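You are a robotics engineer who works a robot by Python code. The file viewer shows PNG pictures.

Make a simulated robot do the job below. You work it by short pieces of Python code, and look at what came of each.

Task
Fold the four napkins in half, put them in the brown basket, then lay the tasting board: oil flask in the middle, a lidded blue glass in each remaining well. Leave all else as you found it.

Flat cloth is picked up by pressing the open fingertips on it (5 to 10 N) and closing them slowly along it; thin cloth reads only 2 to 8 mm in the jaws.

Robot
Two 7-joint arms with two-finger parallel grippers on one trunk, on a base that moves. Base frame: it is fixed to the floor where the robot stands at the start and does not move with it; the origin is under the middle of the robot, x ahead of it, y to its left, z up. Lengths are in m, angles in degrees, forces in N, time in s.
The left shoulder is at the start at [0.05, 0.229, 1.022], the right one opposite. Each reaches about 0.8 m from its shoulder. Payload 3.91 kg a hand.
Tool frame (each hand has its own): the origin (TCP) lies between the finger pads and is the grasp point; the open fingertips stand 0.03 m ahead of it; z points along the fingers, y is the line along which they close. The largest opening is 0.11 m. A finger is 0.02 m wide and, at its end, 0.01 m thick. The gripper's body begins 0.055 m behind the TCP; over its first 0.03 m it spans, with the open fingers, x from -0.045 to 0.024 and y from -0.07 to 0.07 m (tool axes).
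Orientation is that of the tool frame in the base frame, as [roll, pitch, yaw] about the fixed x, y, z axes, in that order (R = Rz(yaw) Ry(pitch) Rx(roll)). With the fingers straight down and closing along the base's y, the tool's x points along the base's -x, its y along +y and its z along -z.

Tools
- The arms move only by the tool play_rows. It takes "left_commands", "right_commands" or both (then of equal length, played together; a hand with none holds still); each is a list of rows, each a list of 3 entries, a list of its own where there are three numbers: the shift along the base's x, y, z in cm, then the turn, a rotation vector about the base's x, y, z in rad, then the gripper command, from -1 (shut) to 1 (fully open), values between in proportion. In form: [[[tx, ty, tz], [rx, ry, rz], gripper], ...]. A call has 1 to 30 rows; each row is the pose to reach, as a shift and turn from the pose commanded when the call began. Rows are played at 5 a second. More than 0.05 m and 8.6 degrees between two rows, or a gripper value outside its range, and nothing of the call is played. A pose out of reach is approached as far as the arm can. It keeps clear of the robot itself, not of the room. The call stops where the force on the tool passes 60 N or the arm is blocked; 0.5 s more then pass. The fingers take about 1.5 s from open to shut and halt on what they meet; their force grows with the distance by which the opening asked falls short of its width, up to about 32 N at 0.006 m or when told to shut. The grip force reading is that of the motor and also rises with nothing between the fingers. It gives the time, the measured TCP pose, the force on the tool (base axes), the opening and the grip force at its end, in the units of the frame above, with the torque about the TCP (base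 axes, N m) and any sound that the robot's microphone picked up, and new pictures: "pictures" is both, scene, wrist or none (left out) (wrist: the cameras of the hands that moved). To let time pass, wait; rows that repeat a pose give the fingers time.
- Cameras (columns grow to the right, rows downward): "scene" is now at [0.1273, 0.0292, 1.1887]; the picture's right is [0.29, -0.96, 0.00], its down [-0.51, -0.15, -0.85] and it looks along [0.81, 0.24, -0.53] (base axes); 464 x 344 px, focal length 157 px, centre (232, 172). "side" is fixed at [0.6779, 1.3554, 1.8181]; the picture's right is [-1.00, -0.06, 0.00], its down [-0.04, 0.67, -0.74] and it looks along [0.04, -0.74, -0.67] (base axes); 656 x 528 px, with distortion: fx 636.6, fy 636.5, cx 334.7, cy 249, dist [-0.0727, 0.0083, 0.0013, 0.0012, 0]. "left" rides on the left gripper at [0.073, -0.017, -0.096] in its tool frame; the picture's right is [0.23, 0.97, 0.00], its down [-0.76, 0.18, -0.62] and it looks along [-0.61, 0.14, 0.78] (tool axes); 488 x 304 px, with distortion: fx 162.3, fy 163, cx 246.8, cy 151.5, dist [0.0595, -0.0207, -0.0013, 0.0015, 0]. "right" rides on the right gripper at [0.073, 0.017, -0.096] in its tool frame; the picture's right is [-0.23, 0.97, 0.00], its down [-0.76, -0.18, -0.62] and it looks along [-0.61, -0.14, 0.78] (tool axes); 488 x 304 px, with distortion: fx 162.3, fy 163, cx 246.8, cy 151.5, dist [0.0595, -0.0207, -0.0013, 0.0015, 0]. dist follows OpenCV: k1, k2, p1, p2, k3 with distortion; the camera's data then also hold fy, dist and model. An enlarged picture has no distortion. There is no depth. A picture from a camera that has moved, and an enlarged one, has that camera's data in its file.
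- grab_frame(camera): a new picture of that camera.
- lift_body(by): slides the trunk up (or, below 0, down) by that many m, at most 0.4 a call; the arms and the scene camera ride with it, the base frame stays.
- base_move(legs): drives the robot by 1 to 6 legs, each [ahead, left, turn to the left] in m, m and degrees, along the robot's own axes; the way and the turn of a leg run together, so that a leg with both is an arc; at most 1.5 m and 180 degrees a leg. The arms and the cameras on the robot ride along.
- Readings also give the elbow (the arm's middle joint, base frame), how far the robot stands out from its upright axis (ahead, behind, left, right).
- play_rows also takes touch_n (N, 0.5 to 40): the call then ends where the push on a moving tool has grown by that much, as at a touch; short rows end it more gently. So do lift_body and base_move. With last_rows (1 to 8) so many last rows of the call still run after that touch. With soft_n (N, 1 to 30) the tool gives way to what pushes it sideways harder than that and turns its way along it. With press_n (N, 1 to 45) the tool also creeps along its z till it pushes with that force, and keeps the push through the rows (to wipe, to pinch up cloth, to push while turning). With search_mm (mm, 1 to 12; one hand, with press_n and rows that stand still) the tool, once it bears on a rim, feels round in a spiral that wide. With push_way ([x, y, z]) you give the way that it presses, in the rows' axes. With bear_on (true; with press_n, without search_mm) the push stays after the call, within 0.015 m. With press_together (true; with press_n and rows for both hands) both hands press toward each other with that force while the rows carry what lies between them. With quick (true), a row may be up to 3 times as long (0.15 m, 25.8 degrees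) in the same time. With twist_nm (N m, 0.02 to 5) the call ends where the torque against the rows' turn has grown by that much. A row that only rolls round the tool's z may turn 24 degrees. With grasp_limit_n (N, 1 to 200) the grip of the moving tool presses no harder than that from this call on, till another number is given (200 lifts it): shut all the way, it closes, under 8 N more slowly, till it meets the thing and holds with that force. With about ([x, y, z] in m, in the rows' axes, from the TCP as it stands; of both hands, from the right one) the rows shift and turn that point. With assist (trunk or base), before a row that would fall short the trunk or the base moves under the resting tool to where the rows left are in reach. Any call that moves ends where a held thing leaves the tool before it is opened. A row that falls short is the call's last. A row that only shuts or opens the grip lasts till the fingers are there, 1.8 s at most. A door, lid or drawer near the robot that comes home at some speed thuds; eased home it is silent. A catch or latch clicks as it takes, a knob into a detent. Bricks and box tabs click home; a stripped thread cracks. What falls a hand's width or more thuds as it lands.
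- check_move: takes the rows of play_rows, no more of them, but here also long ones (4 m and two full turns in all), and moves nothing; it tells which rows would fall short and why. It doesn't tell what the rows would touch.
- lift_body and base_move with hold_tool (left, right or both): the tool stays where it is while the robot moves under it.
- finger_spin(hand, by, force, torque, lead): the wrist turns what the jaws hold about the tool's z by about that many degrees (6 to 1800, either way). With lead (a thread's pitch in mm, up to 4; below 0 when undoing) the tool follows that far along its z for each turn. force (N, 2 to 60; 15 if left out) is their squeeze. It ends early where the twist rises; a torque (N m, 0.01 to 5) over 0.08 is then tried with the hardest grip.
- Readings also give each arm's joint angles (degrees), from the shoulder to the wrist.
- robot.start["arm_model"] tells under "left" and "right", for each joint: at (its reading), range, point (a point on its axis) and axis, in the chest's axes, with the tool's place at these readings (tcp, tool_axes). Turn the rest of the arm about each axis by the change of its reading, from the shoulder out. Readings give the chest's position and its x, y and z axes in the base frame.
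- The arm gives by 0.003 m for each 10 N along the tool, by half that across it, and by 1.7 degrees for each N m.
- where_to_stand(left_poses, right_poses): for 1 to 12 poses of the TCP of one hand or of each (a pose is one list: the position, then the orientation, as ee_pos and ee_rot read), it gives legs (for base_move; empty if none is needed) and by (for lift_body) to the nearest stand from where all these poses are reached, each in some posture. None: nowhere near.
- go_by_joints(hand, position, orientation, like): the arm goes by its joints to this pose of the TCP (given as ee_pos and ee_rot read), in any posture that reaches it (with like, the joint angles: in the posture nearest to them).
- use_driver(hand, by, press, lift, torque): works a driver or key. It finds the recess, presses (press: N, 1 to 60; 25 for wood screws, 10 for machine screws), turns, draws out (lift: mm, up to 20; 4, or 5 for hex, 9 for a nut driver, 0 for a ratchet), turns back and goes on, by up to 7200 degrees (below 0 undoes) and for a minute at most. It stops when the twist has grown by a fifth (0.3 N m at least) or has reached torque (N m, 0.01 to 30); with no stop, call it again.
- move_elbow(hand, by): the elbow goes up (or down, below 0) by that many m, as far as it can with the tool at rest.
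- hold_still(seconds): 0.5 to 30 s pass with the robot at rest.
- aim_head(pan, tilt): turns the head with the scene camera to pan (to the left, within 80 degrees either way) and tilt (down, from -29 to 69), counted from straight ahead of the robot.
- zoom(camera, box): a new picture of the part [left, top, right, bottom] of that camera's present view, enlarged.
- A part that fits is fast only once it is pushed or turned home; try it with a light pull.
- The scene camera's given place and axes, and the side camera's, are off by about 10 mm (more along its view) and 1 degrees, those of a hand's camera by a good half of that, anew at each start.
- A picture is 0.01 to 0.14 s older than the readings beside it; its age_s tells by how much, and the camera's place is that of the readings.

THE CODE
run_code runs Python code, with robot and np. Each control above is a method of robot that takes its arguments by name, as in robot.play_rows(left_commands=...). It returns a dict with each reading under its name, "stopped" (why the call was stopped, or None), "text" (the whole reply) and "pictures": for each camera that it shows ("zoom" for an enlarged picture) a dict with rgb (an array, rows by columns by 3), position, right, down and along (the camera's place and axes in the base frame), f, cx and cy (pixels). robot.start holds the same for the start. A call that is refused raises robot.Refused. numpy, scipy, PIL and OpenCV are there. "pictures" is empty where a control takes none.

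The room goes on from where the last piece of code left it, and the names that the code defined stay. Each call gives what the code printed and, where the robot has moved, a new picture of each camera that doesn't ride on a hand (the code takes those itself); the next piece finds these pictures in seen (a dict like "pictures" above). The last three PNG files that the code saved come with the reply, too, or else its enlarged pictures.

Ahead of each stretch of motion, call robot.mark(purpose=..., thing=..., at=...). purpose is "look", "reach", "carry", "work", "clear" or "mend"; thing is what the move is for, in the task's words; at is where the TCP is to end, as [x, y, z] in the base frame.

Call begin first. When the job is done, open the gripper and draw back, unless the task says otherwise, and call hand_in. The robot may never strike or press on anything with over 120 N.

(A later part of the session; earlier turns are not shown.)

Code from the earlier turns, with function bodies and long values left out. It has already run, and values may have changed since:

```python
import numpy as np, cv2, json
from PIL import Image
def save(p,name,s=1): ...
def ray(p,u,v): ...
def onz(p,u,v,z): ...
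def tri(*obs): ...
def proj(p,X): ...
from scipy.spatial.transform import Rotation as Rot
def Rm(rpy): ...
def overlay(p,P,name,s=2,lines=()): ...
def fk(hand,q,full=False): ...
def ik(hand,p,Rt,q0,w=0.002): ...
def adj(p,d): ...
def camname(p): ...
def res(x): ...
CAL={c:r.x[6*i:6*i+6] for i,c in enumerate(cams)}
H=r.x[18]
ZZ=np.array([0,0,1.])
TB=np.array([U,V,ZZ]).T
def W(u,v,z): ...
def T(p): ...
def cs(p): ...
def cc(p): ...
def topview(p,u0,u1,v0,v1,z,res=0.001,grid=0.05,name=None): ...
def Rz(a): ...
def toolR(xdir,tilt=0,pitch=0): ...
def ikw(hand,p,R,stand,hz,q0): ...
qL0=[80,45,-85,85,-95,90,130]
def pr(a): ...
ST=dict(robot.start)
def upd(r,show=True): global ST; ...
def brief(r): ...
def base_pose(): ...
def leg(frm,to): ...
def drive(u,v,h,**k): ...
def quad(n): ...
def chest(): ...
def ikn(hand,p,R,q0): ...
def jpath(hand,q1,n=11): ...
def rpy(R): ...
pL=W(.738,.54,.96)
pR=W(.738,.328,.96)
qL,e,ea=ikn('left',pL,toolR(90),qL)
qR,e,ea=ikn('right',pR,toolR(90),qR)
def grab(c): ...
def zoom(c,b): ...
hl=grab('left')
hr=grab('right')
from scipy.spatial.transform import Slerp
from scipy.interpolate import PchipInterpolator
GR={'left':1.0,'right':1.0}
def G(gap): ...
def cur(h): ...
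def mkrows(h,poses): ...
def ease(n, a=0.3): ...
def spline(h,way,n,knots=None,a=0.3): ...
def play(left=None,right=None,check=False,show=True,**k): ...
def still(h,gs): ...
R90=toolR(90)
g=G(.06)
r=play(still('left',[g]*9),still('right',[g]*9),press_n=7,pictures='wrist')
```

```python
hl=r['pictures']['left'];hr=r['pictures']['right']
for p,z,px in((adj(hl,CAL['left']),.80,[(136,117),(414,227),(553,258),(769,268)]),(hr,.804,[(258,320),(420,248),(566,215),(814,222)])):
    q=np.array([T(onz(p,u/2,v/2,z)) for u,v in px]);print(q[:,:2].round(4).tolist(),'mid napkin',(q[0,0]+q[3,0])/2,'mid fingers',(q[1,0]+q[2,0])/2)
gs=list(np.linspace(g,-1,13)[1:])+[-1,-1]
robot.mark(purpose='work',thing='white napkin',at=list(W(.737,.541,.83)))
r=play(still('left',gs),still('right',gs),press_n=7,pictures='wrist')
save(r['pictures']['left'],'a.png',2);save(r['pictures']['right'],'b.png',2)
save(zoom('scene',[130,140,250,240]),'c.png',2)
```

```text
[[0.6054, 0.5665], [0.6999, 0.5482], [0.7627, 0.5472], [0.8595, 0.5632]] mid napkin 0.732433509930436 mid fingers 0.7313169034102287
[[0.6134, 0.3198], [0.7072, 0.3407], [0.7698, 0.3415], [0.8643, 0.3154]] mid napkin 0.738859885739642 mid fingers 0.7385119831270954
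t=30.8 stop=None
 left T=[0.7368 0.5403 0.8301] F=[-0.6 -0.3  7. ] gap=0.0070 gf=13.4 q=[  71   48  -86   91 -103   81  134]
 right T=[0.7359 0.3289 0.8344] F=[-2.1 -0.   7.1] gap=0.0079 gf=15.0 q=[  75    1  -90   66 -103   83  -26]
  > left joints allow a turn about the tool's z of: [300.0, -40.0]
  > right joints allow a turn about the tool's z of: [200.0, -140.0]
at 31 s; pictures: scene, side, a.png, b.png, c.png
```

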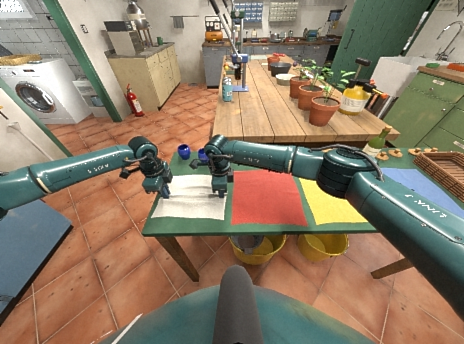

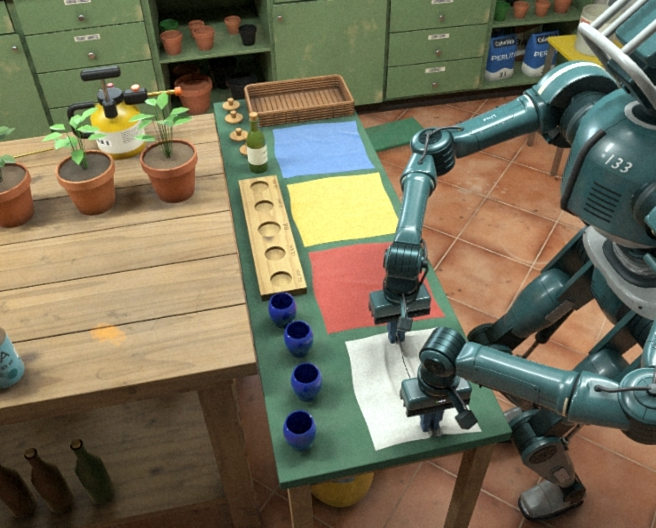

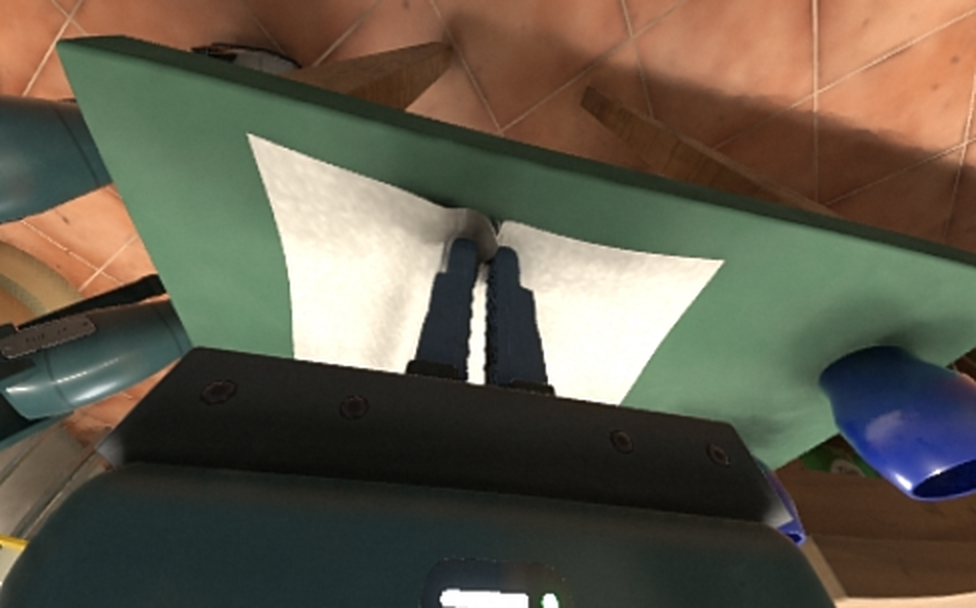

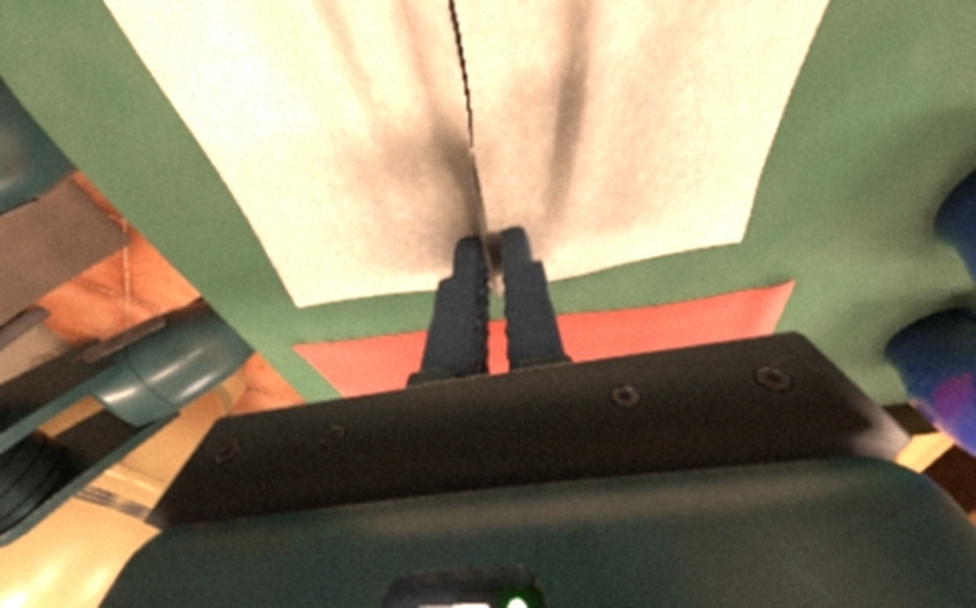

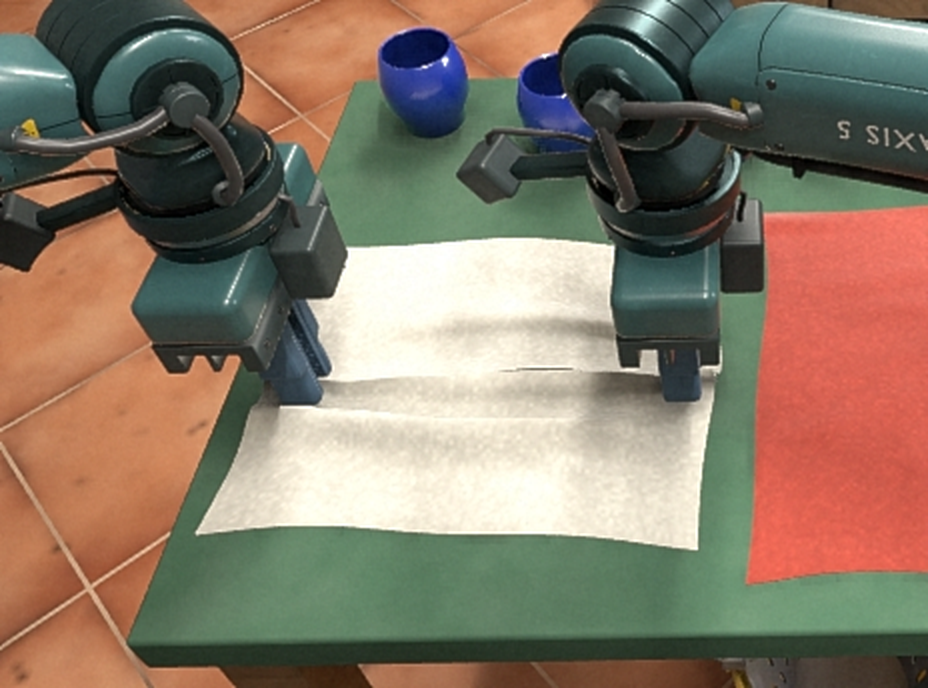

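```python
hl=r['pictures']['left'];hr=r['pictures']['right']
for p,z,px in((adj(hl,CAL['left']),.80,[(247,134),(475,240),(497,247),(723,261)]),(hr,.804,[(297,307),(481,236),(502,229),(742,241)])):
    q=np.array([T(onz(p,u/2,v/2,z)) for u,v in px]);print(q[:,:2].round(4).tolist(),'mid napkin',(q[0,0]+q[3,0])/2,'mid fingers',(q[1,0]+q[2,0])/2)
robot.mark(purpose='work',thing='white napkin',at=list(W(.805,.541,.965)))
def two(wayL,wayR,n,knots=None,**k):
    return play(spline('left',wayL,n,knots),spline('right',wayR,n,knots),**k)
Rt=toolR(90,-8)
r=two([(W(.745,.541,.90),R90,-1),(W(.80,.541,.962),Rt,-1)],[(W(.744,.328,.904),R90,-1),(W(.799,.328,.966),Rt,-1)],14,pictures='wrist')
save(r['pictures']['left'],'a.png',2)
save(zoom('side',[300,220,520,440]),'b.png',1.5)
save(zoom('scene',[120,120,260,240]),'c.png',2)
```

```text
[[0.6415, 0.5695], [0.727, 0.5478], [0.7372, 0.5466], [0.8385, 0.5615]] mid napkin 0.7399794692753785 mid fingers 0.7321001606156963
[[0.636, 0.3237], [0.7331, 0.3412], [0.7425, 0.3423], [0.8387, 0.3141]] mid napkin 0.7373365692416147 mid fingers 0.7377984652595325
t=34.1 stop=None
 left T=[0.7995 0.5409 0.9588] F=[ 0.3 -2.   0.1] gap=0.0024 gf=32.5 q=[  83   45  -79   85 -100   90  130]
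 right T=[0.8004 0.3273 0.9625] F=[-0.3  1.9  0.2] gap=0.0024 gf=32.3 q=[  88   -1  -85   58 -101   89  -31]
  > left joints allow a turn about the tool's z of: [300.0, -40.0]
  > right joints allow a turn about the tool's z of: [210.0, -140.0]
at 35 s; pictures: scene, side, a.png, b.png, c.png
```

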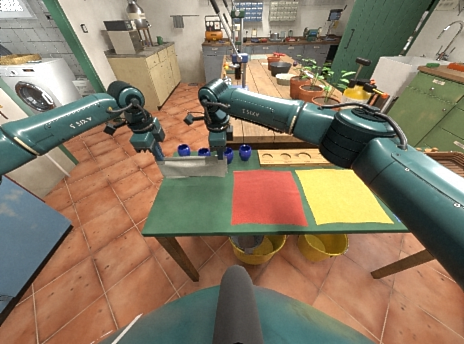

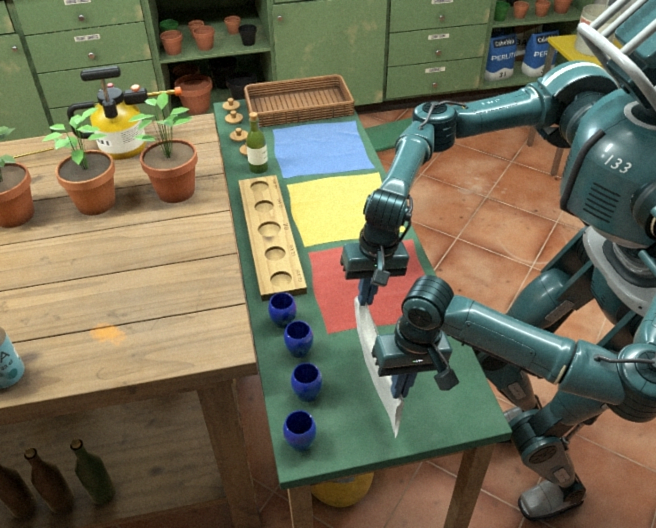

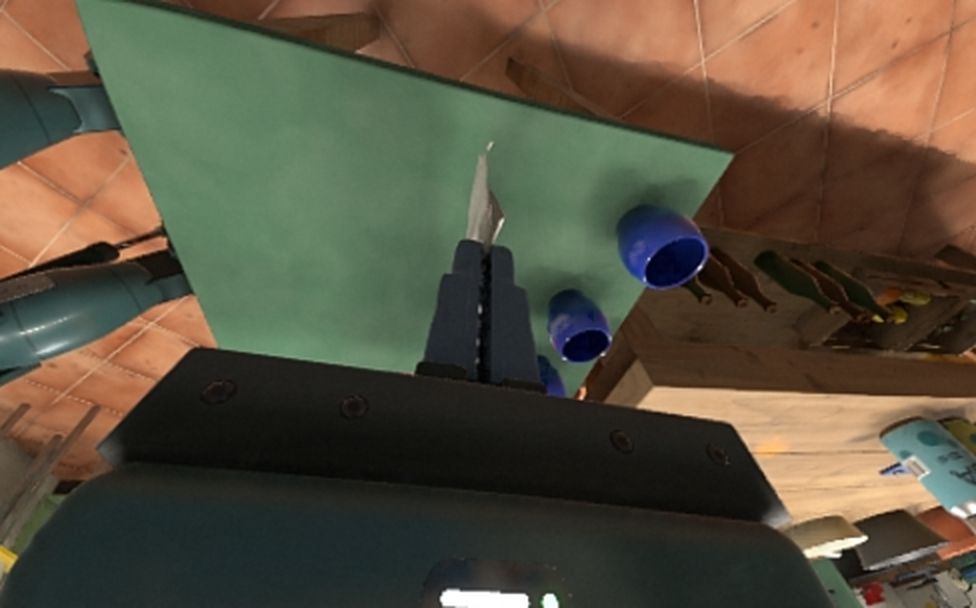

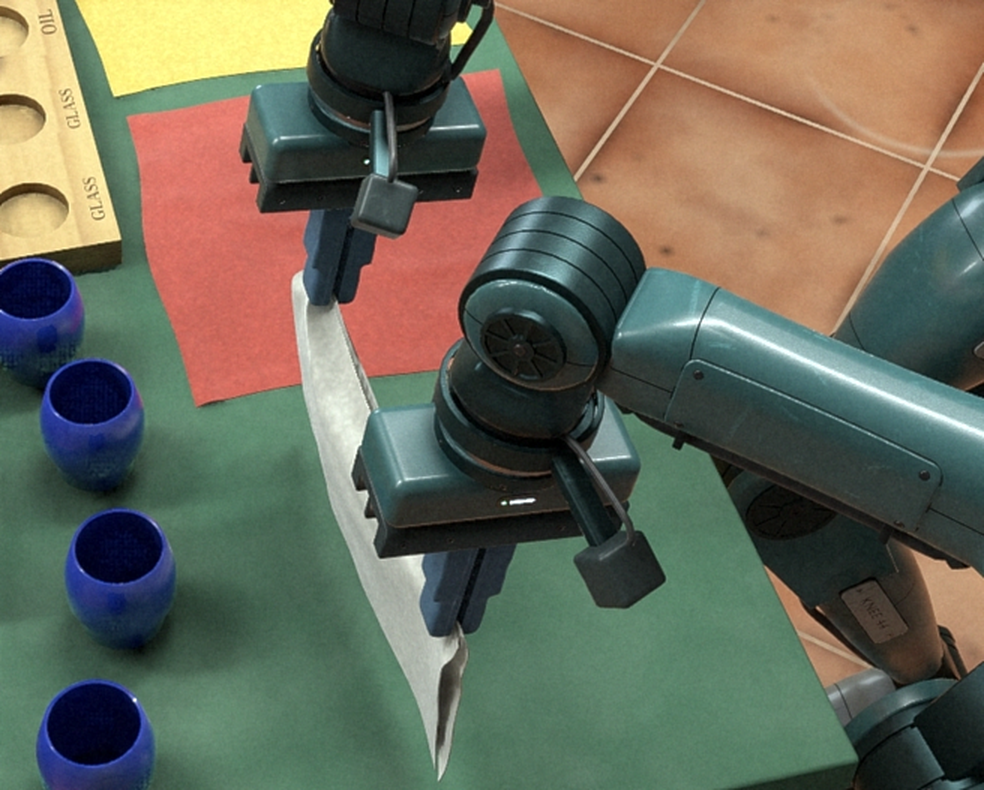

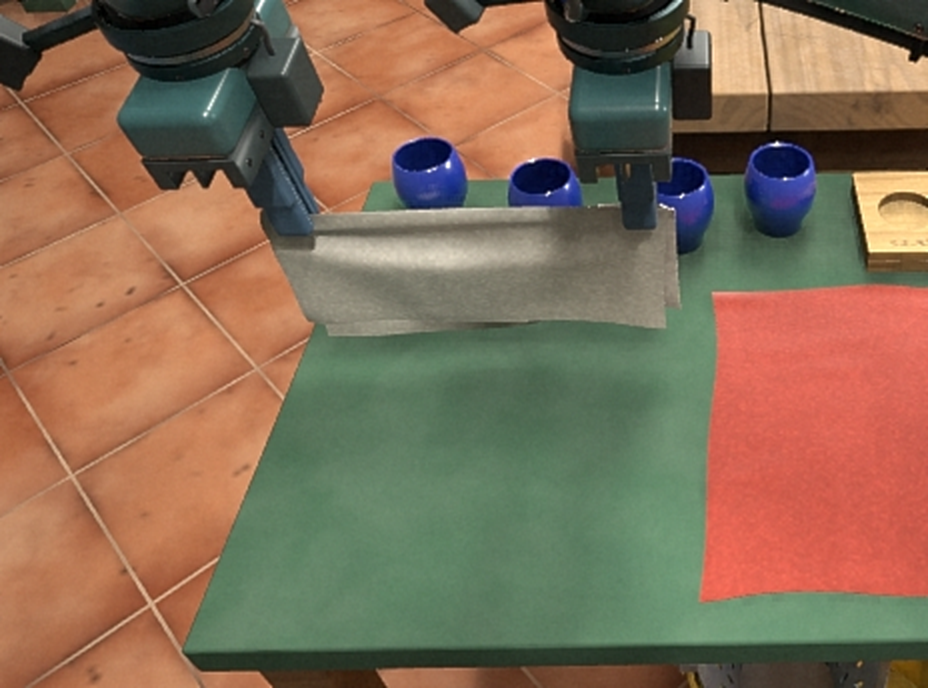

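```python
ZT={'left':.799,'right':.803}
def tip(u,v,z,R,g):
    return (W(u,v,z)-0.03*R[:,2],R,g)
def layway(h,v,u0=.797):
    zt=ZT[h]
    return [tip(u0-.005,v,zt+.108,toolR(90,-13),-1),tip(u0-.06,v,zt+.06,toolR(90,-22),-1),tip(u0-.112,v,zt+.014,toolR(90,-30),-1)]
kn=[0,.16,.58,1]
a=spline('left',layway('left',.540),16,kn);b=spline('right',layway('right',.329),16,kn)
c=play(a,b,check=True)
```

```text
every row is in reach
at 35 s; pictures: scene, side
```

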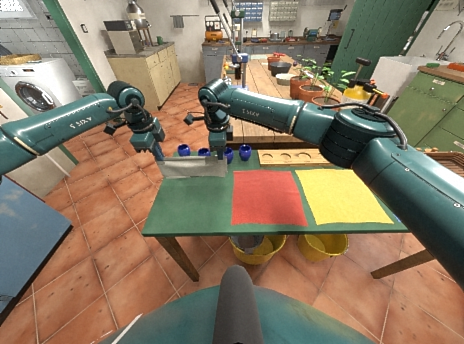

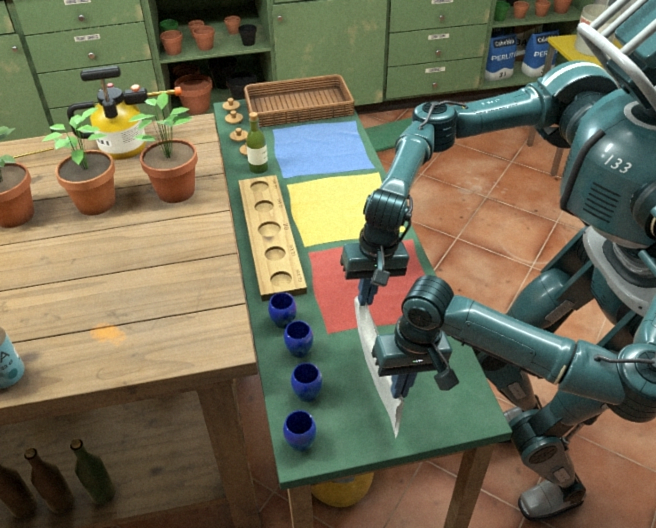

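```python
robot.mark(purpose='work',thing='white napkin',at=list(a[-1][0]))
r=play(a,b,pictures='wrist')
save(r['pictures']['left'],'a.png',2)
save(zoom('side',[320,280,540,480]),'b.png',1.5)
save(zoom('scene',[120,140,260,250]),'c.png',2)
```

```text
t=39.1 stop=None
 left T=[0.6701 0.5407 0.8385] F=[ 0.1 -0.  -0.1] gap=0.0024 gf=32.2 q=[  62   66  -88  127 -143   66  163]
 right T=[0.6703 0.3289 0.8431] F=[-0.3  0.1  0. ] gap=0.0024 gf=31.6 q=[  78    7 -103  102 -135   84   12]
  > left joints allow a turn about the tool's z of: [360.0, -10.0]
  > right joints allow a turn about the tool's z of: [190.0, -210.0]
at 39 s; pictures: scene, side, a.png, b.png, c.png
```

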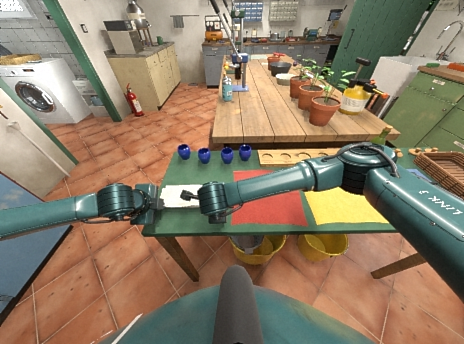

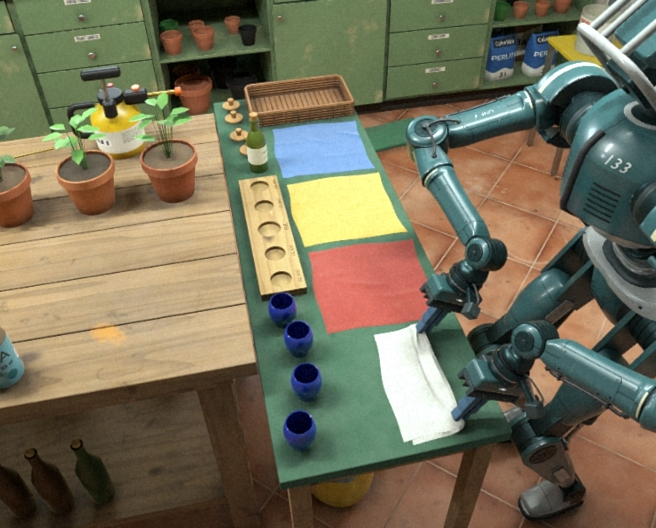

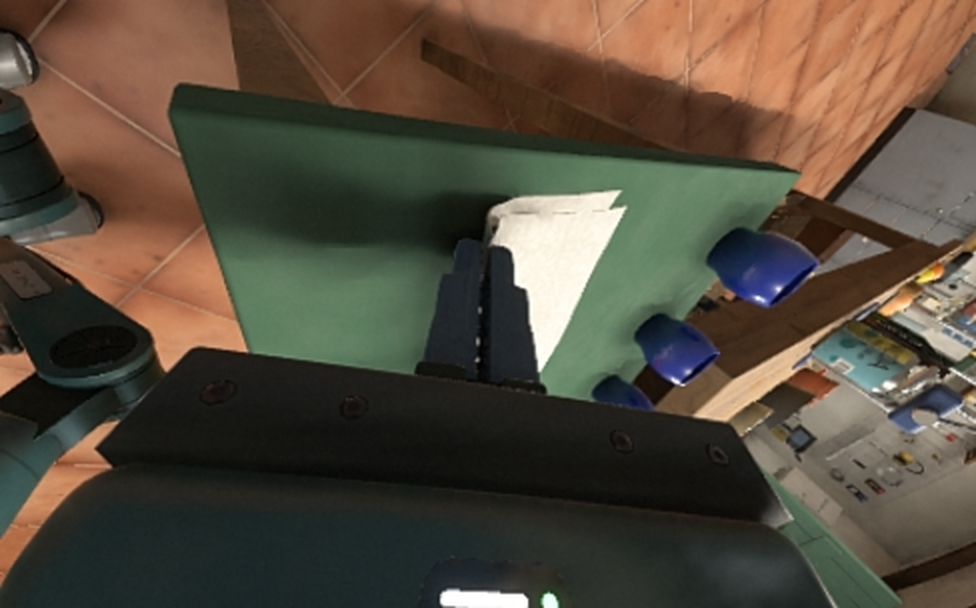

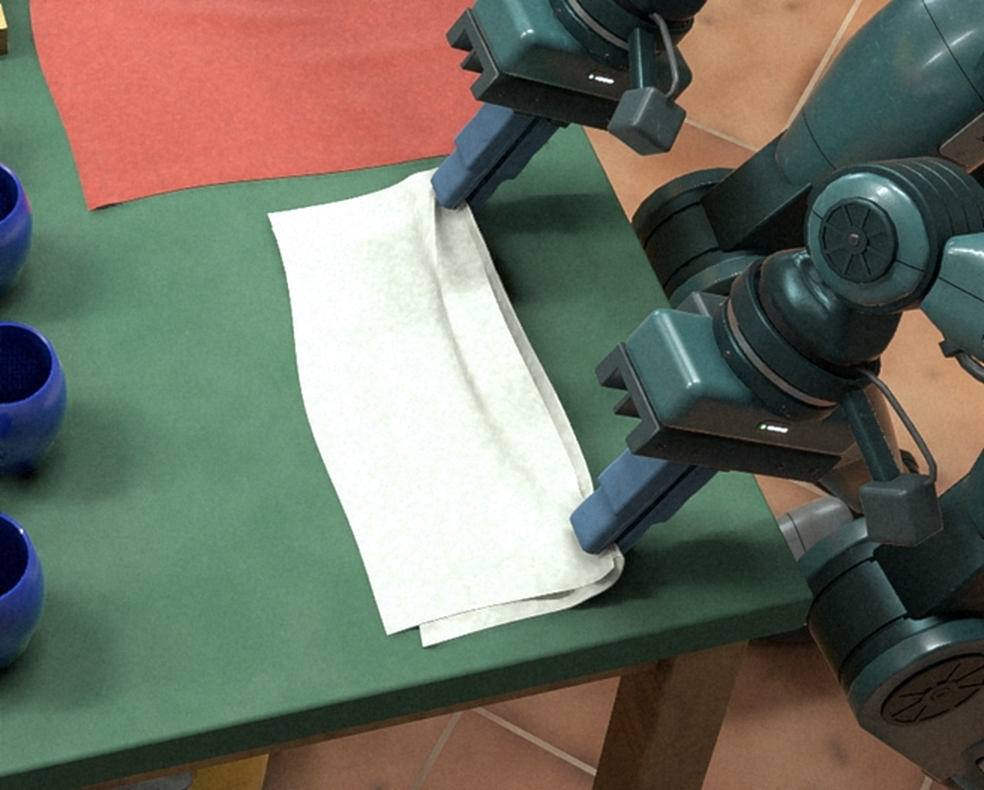

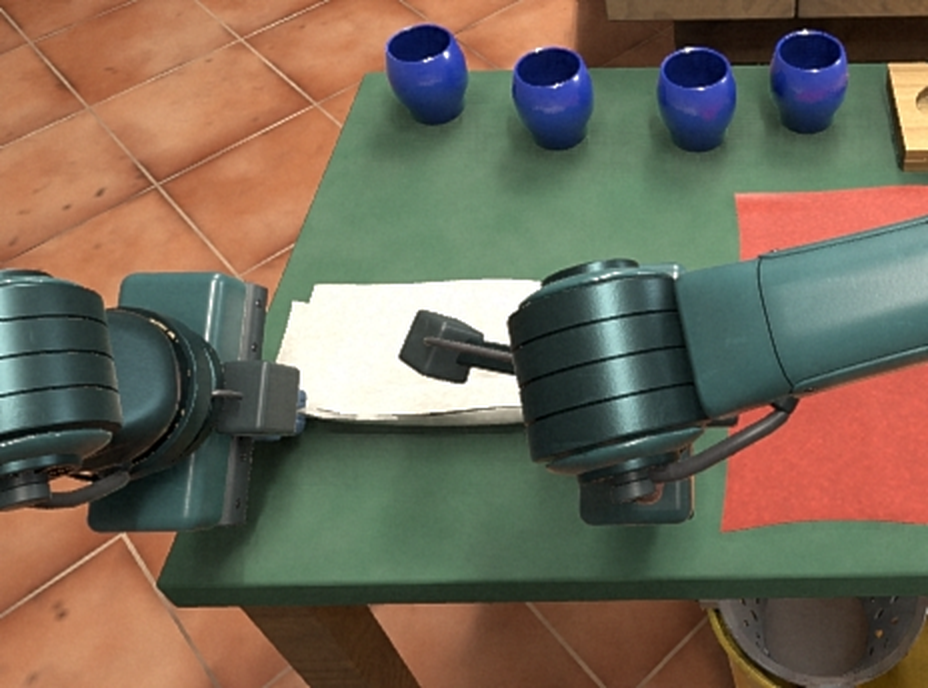

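```python
def release_then(h,way,n,gap=.024,back=.045,lift=0.0,knots=None):
    p,R=cur(h);g0=G(gap);old=GR[h];GR[h]=g0
    w=[(p-back*R[:,2]+ZZ*lift,R,g0)]+way
    out=[(p,R,g0)]+spline(h,w,n,knots);GR[h]=old
    return out
g5=G(.055)
Rr=toolR(87.5)
kn=[0,.15,.35,.85,1]
a=release_then('left',[(W(.665,.50,.915),toolR(90,-20),g5),(W(.735,.28,.90),Rr,g5),(W(.7405,.266,.86),Rr,g5)],20,knots=kn)
b=release_then('right',[(W(.665,.289,.919),toolR(90,-20),g5),(W(.729,.069,.904),Rr,g5),(W(.7335,.055,.864),Rr,g5)],20,knots=kn)
c=play(a,b,check=True)
if 'every row' in c['text']:
    robot.mark(purpose='reach',thing='red napkin',at=list(W(.7405,.266,.83)))
    r=play(a,b,pictures='wrist')
    hl=r['pictures']['left'];hr=r['pictures']['right']
    Image.fromarray(np.vstack([hl['rgb'],hr['rgb']])).resize((976,1216),Image.LANCZOS).save('a.png')
    save(zoom('side',[340,300,520,470]),'b.png',1.5)
    save(zoom('scene',[130,150,250,240]),'c.png',2)
```

```text
every row is in reach
t=44.2 stop=None
 left T=[0.7406 0.2655 0.8601] F=[ 0.1  0.1 -0.1] gap=0.0552 gf=0.1 q=[  74    7  -84   72 -106   89  153]
 right T=[0.7333 0.0546 0.8638] F=[-0.1 -0.3  0. ] gap=0.0552 gf=0.1 q=[ 78  45 -90  93 -98  82 -41]
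  > left joints allow a turn about the tool's z of: [320.0, -20.0]
  > right joints allow a turn about the tool's z of: [210.0, -130.0]
at 44 s; pictures: scene, side, a.png, b.png, c.png
```

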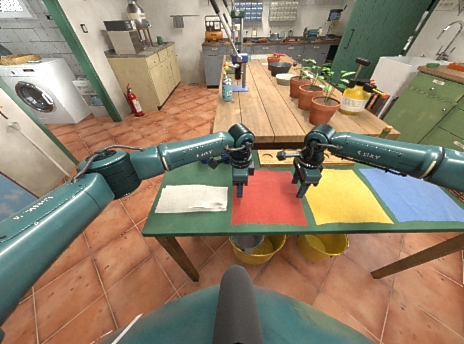

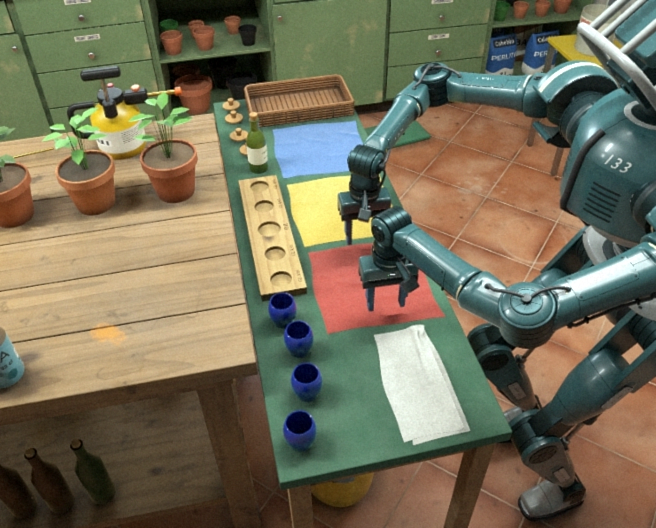

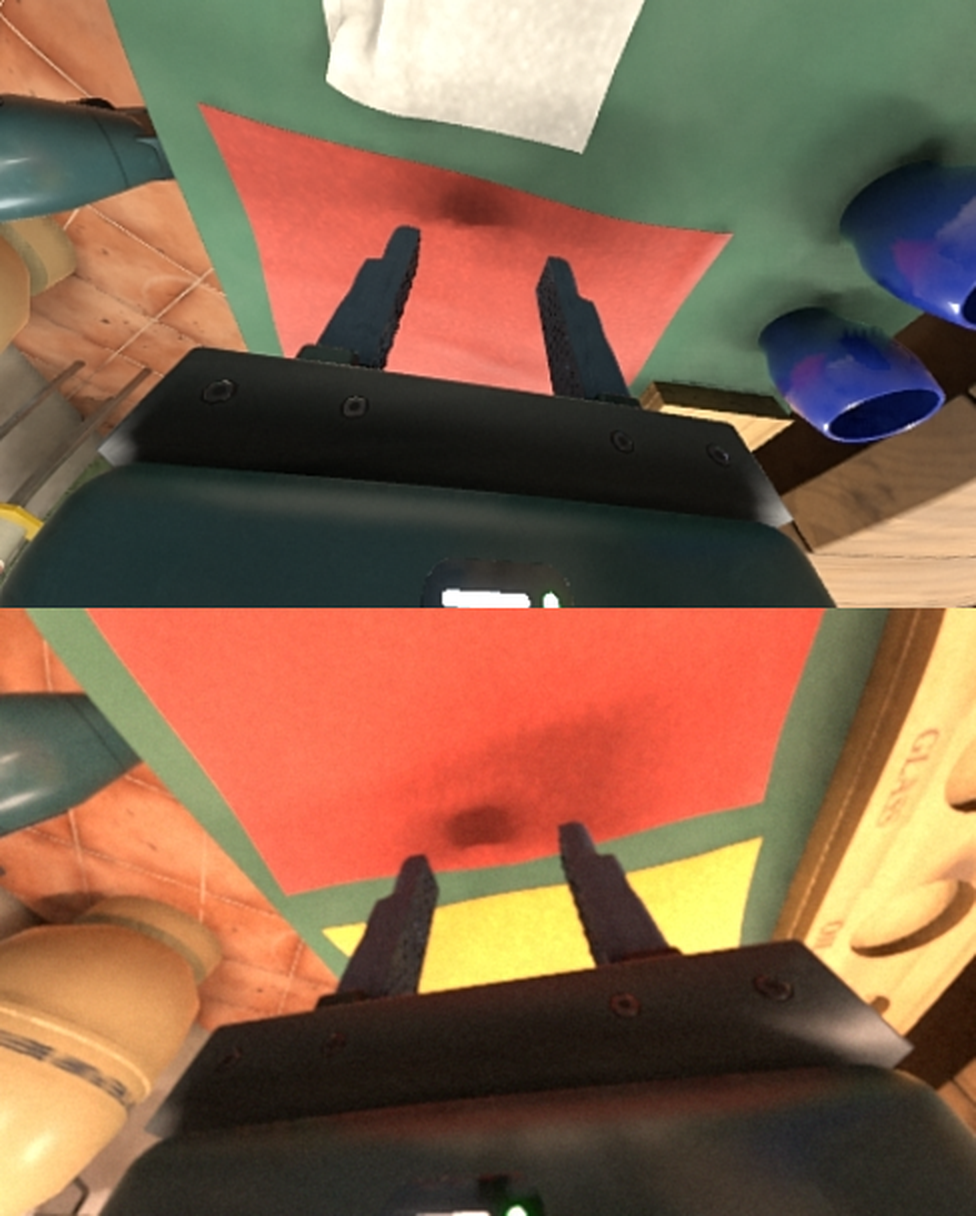

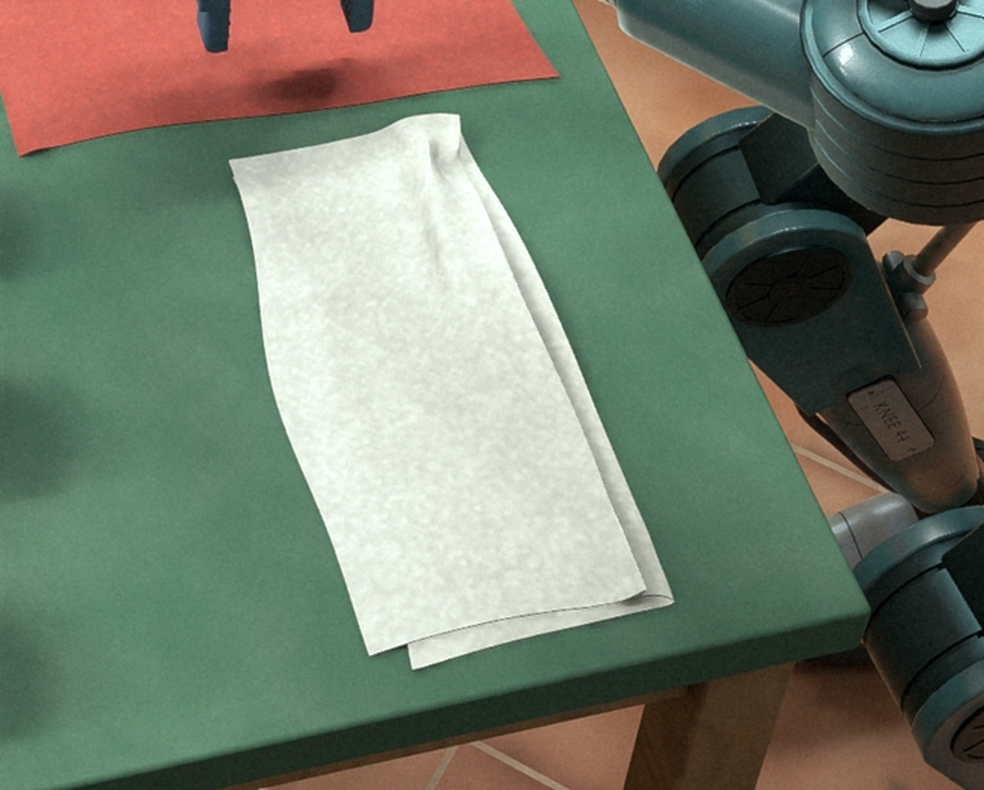

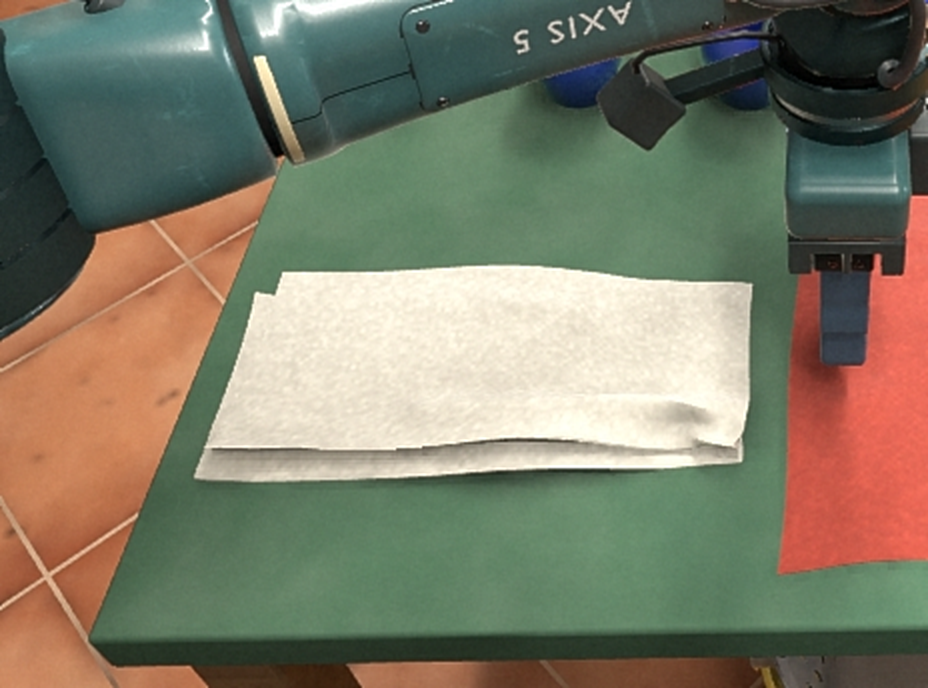

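```python
za=zoom('side',[395,385,485,455]);save(za,'b.png',1.5)
zb=zoom('side',[365,310,455,380]);save(zb,'c.png',1.5)
topview(cs(zoom('side',[340,300,520,470])),.62,.86,.26,.62,H+.002,res=.0004,grid=.02,name='a.png')
for p,z,px in((adj(hl,CAL['left']),.80,[(199,103),(480,190),(733,234)]),(hr,.804,[(287,895-608),(500,870-608),(765,800-608)])):
    q=np.array([T(onz(p,u/2,v/2,z)) for u,v in px]);print(q[:,:2].round(4).tolist(),'mid napkin',(q[0,0]+q[2,0])/2)
```

```text
[[0.6122, 0.2971], [0.7306, 0.2845], [0.8648, 0.2844]] mid napkin 0.738480033567551
[[0.6093, 0.0515], [0.7316, 0.0352], [0.8599, 0.0376]] mid napkin 0.734594200213899
at 44 s; pictures: b.png, c.png, a.png
```

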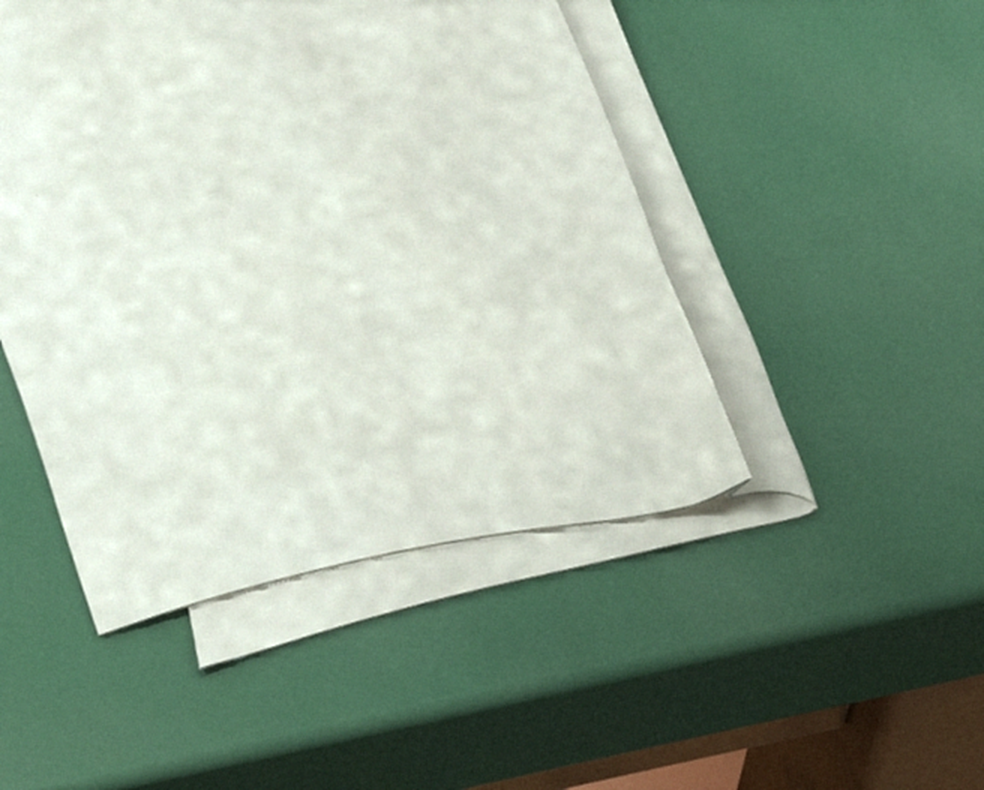

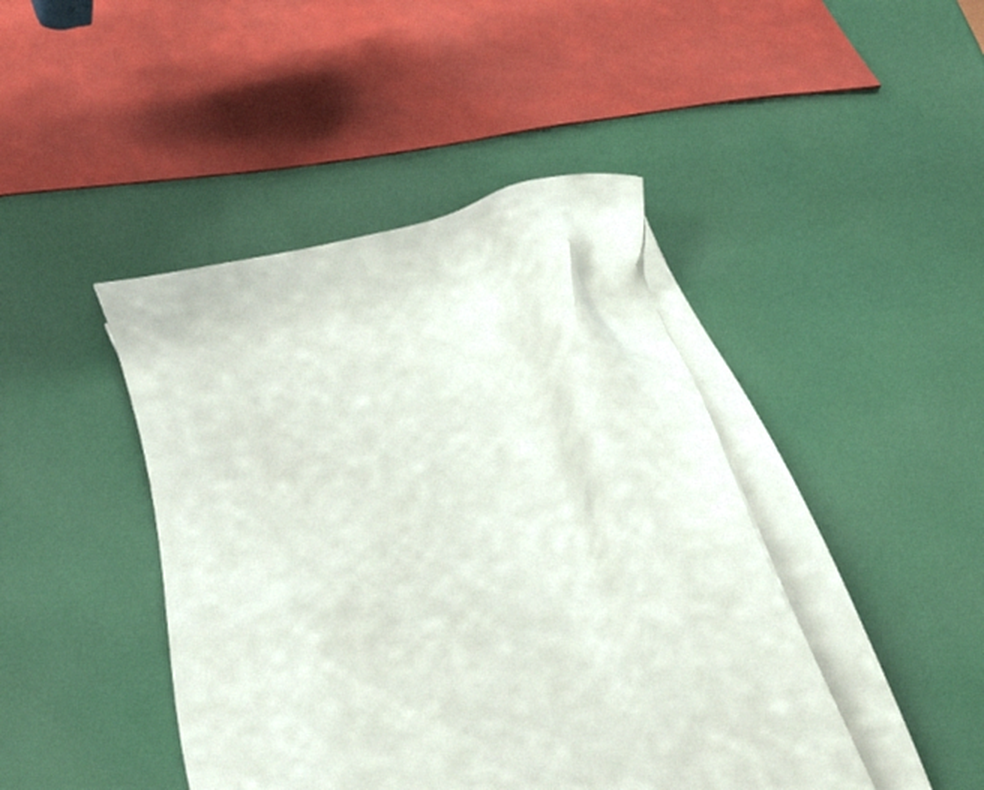

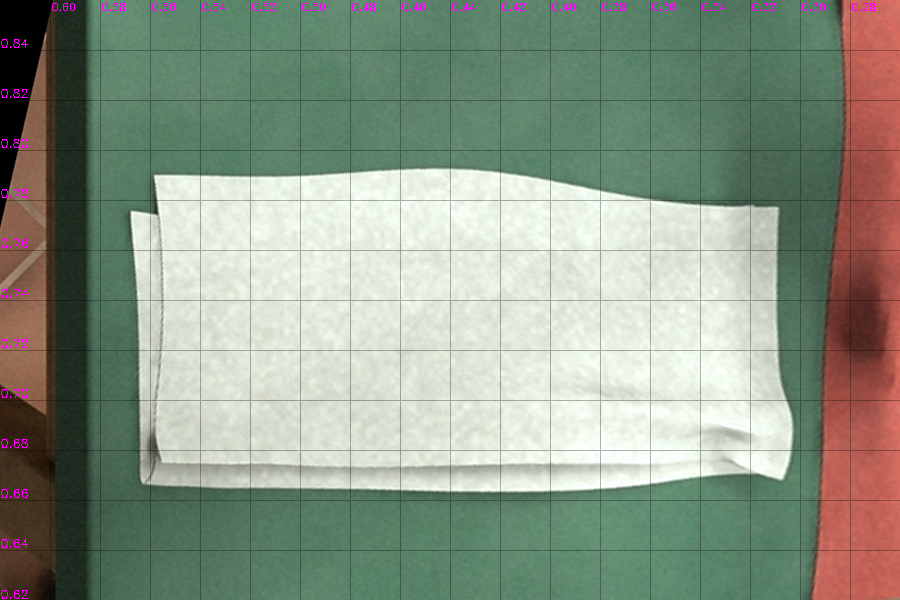

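```python
def pinch_rows(gap,n0=6):
    return [G(gap)]*n0+[G(x) for x in np.linspace(gap,.013,int(round((gap-.013)/.007))+1)[1:]]+[-1]*4
def wrist(r,name='a.png'):
    hl=r['pictures']['left'];hr=r['pictures']['right']
    Image.fromarray(np.vstack([hl['rgb'],hr['rgb']])).resize((976,1216),Image.LANCZOS).save(name);return hl,hr
g4=G(.04)
robot.mark(purpose='reach',thing='red napkin',at=list(W(.7425,.266,.83)))
r=two([(W(.7425,.266,.84),Rr,g4)],[(W(.7335,.055,.843),Rr,g4)],3,show=False)
gs=pinch_rows(.04,7)
robot.mark(purpose='work',thing='red napkin',at=list(W(.7425,.266,.83)))
r=play(still('left',gs),still('right',gs),press_n=7,pictures='wrist')
hl,hr=wrist(r)
save(zoom('scene',[215,150,335,240]),'c.png',2)
save(zoom('side',[300,220,460,350]),'b.png',1.5)
```

```text
t=53.9 stop=None
 left T=[0.7406 0.2656 0.8298] F=[-1.2 -0.7  5.2] gap=0.0022 gf=5.9 q=[  72    6  -86   69 -108   86  152]
 right T=[0.7337 0.0557 0.8343] F=[-1.  -1.   8.6] gap=0.0029 gf=5.7 q=[  76   44  -91   90 -101   80  -41]
  > left joints allow a turn about the tool's z of: [320.0, -20.0]
  > right joints allow a turn about the tool's z of: [210.0, -130.0]
at 54 s; pictures: scene, side, a.png, c.png, b.png
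```

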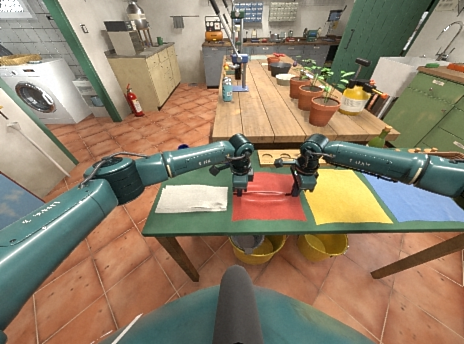

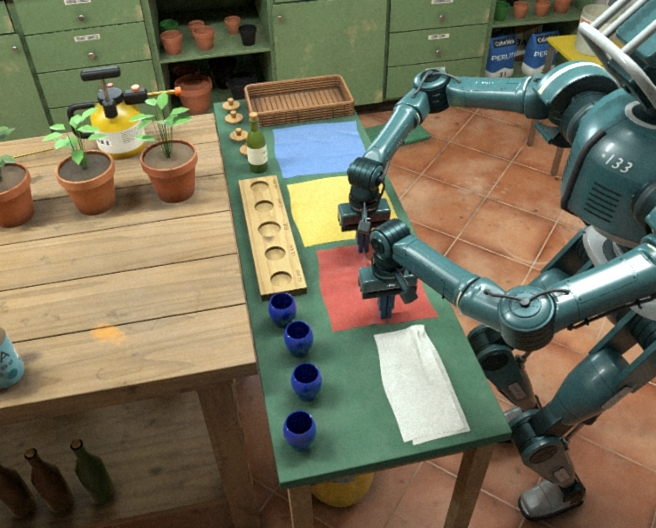

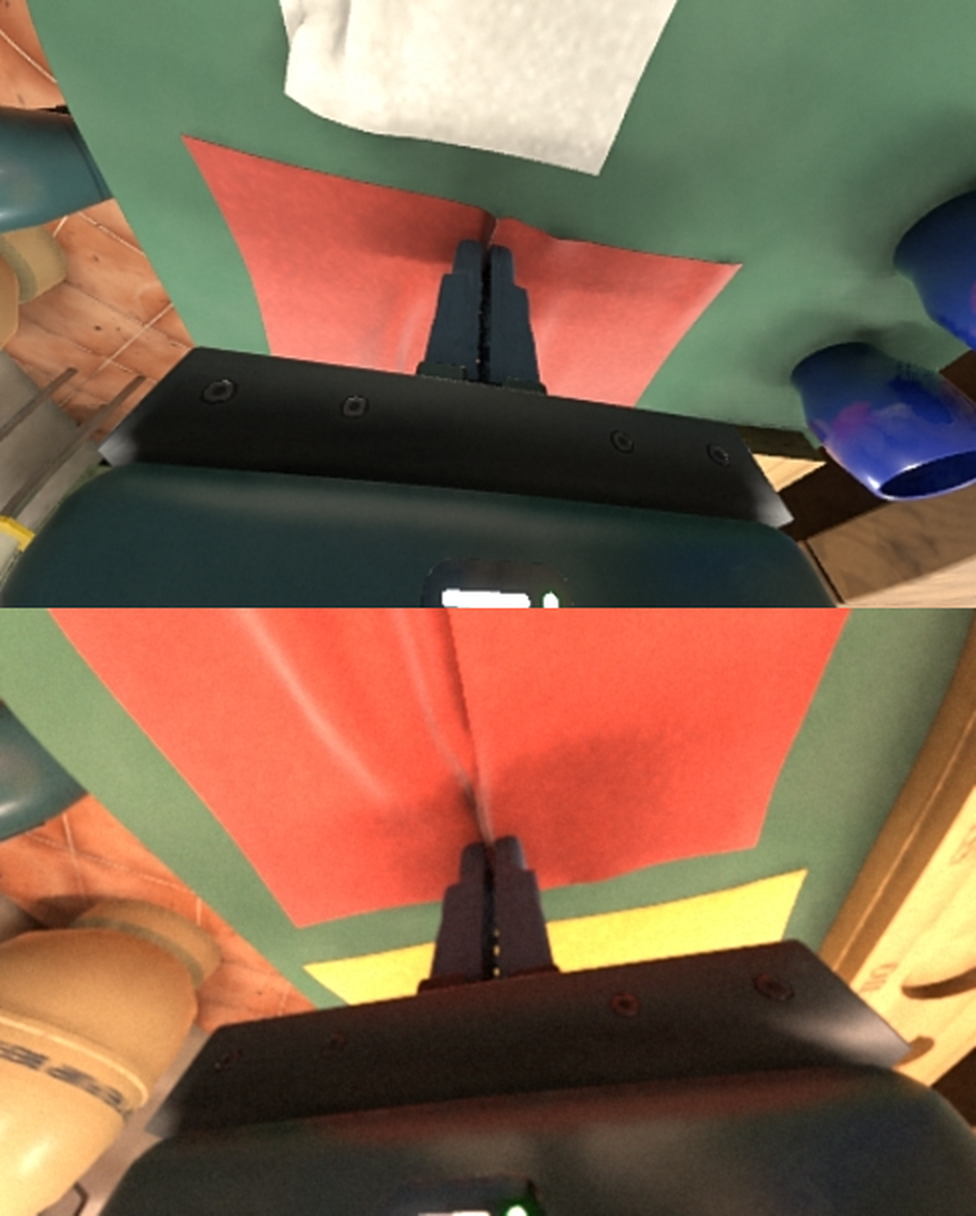

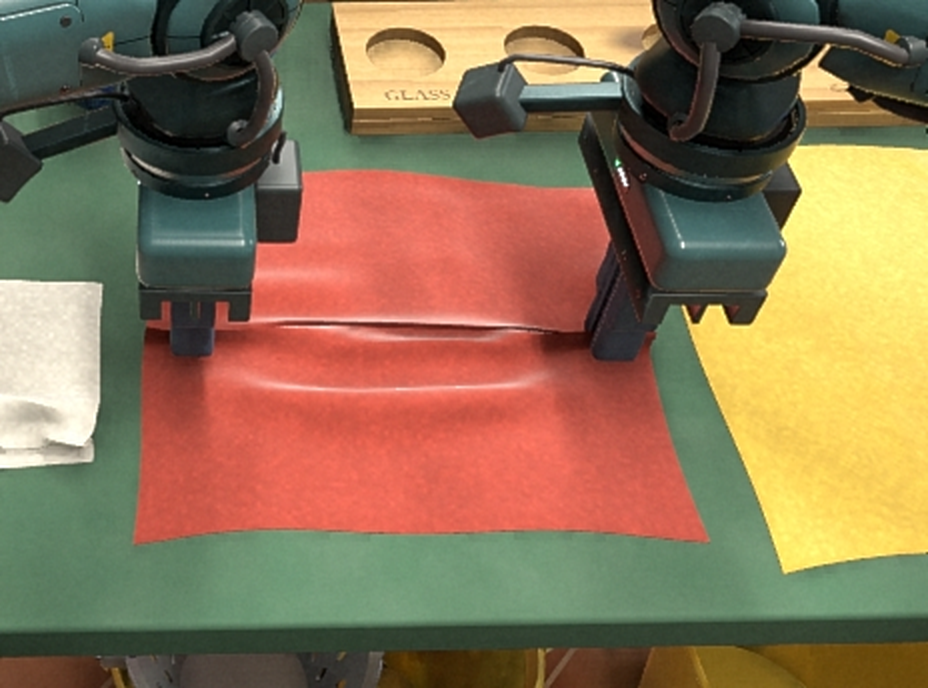

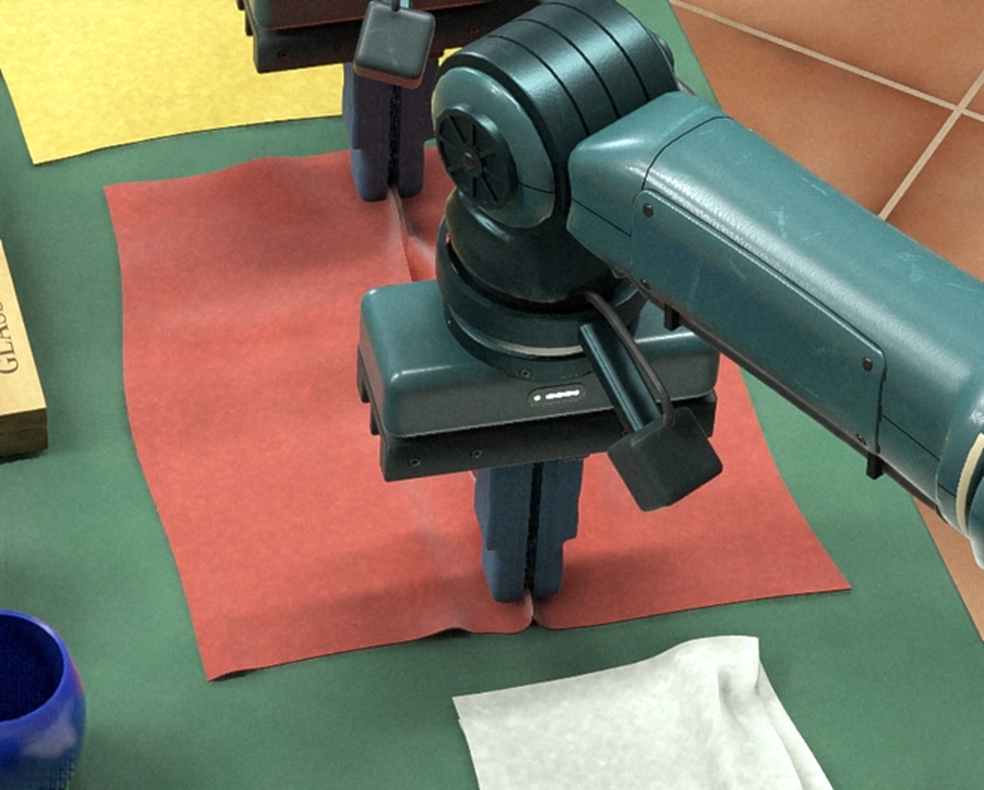

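```python
def lift_fold(vl,vr,name,u1=.80):
    (pl,Rl),(pr_,Rr_)=cur('left'),cur('right');tl,tr=T(pl),T(pr_)
    Rt=toolR(90,-8)
    robot.mark(purpose='work',thing=name,at=list(W(u1,vl,.966)))
    return two([(W(tl[0]+.008,(tl[1]+vl)/2,.90),Rl,-1),(W(u1,vl,.966),Rt,-1)],[(W(tr[0]+.008,(tr[1]+vr)/2,.904),Rr_,-1),(W(u1,vr,.970),Rt,-1)],13,knots=[0,.45,1],pictures='wrist')
r=lift_fold(.2645,.0565,'red napkin')
hl,hr=wrist(r)
save(zoom('scene',[205,125,335,225]),'c.png',2)
save(zoom('side',[280,170,460,340]),'b.png',1.5)
```

```text
t=57.0 stop=None
 left T=[0.8014 0.2657 0.9623] F=[ 0.   0.4 -0.2] gap=0.0019 gf=6.1 q=[  85    4  -80   63 -106   93  149]
 right T=[0.7994 0.0565 0.9667] F=[-0.2 -0.4  0.1] gap=0.0026 gf=5.4 q=[ 88  40 -84  83 -97  88 -48]
  > left joints allow a turn about the tool's z of: [320.0, -20.0]
  > right joints allow a turn about the tool's z of: [220.0, -120.0]
at 58 s; pictures: scene, side, a.png, c.png, b.png
```

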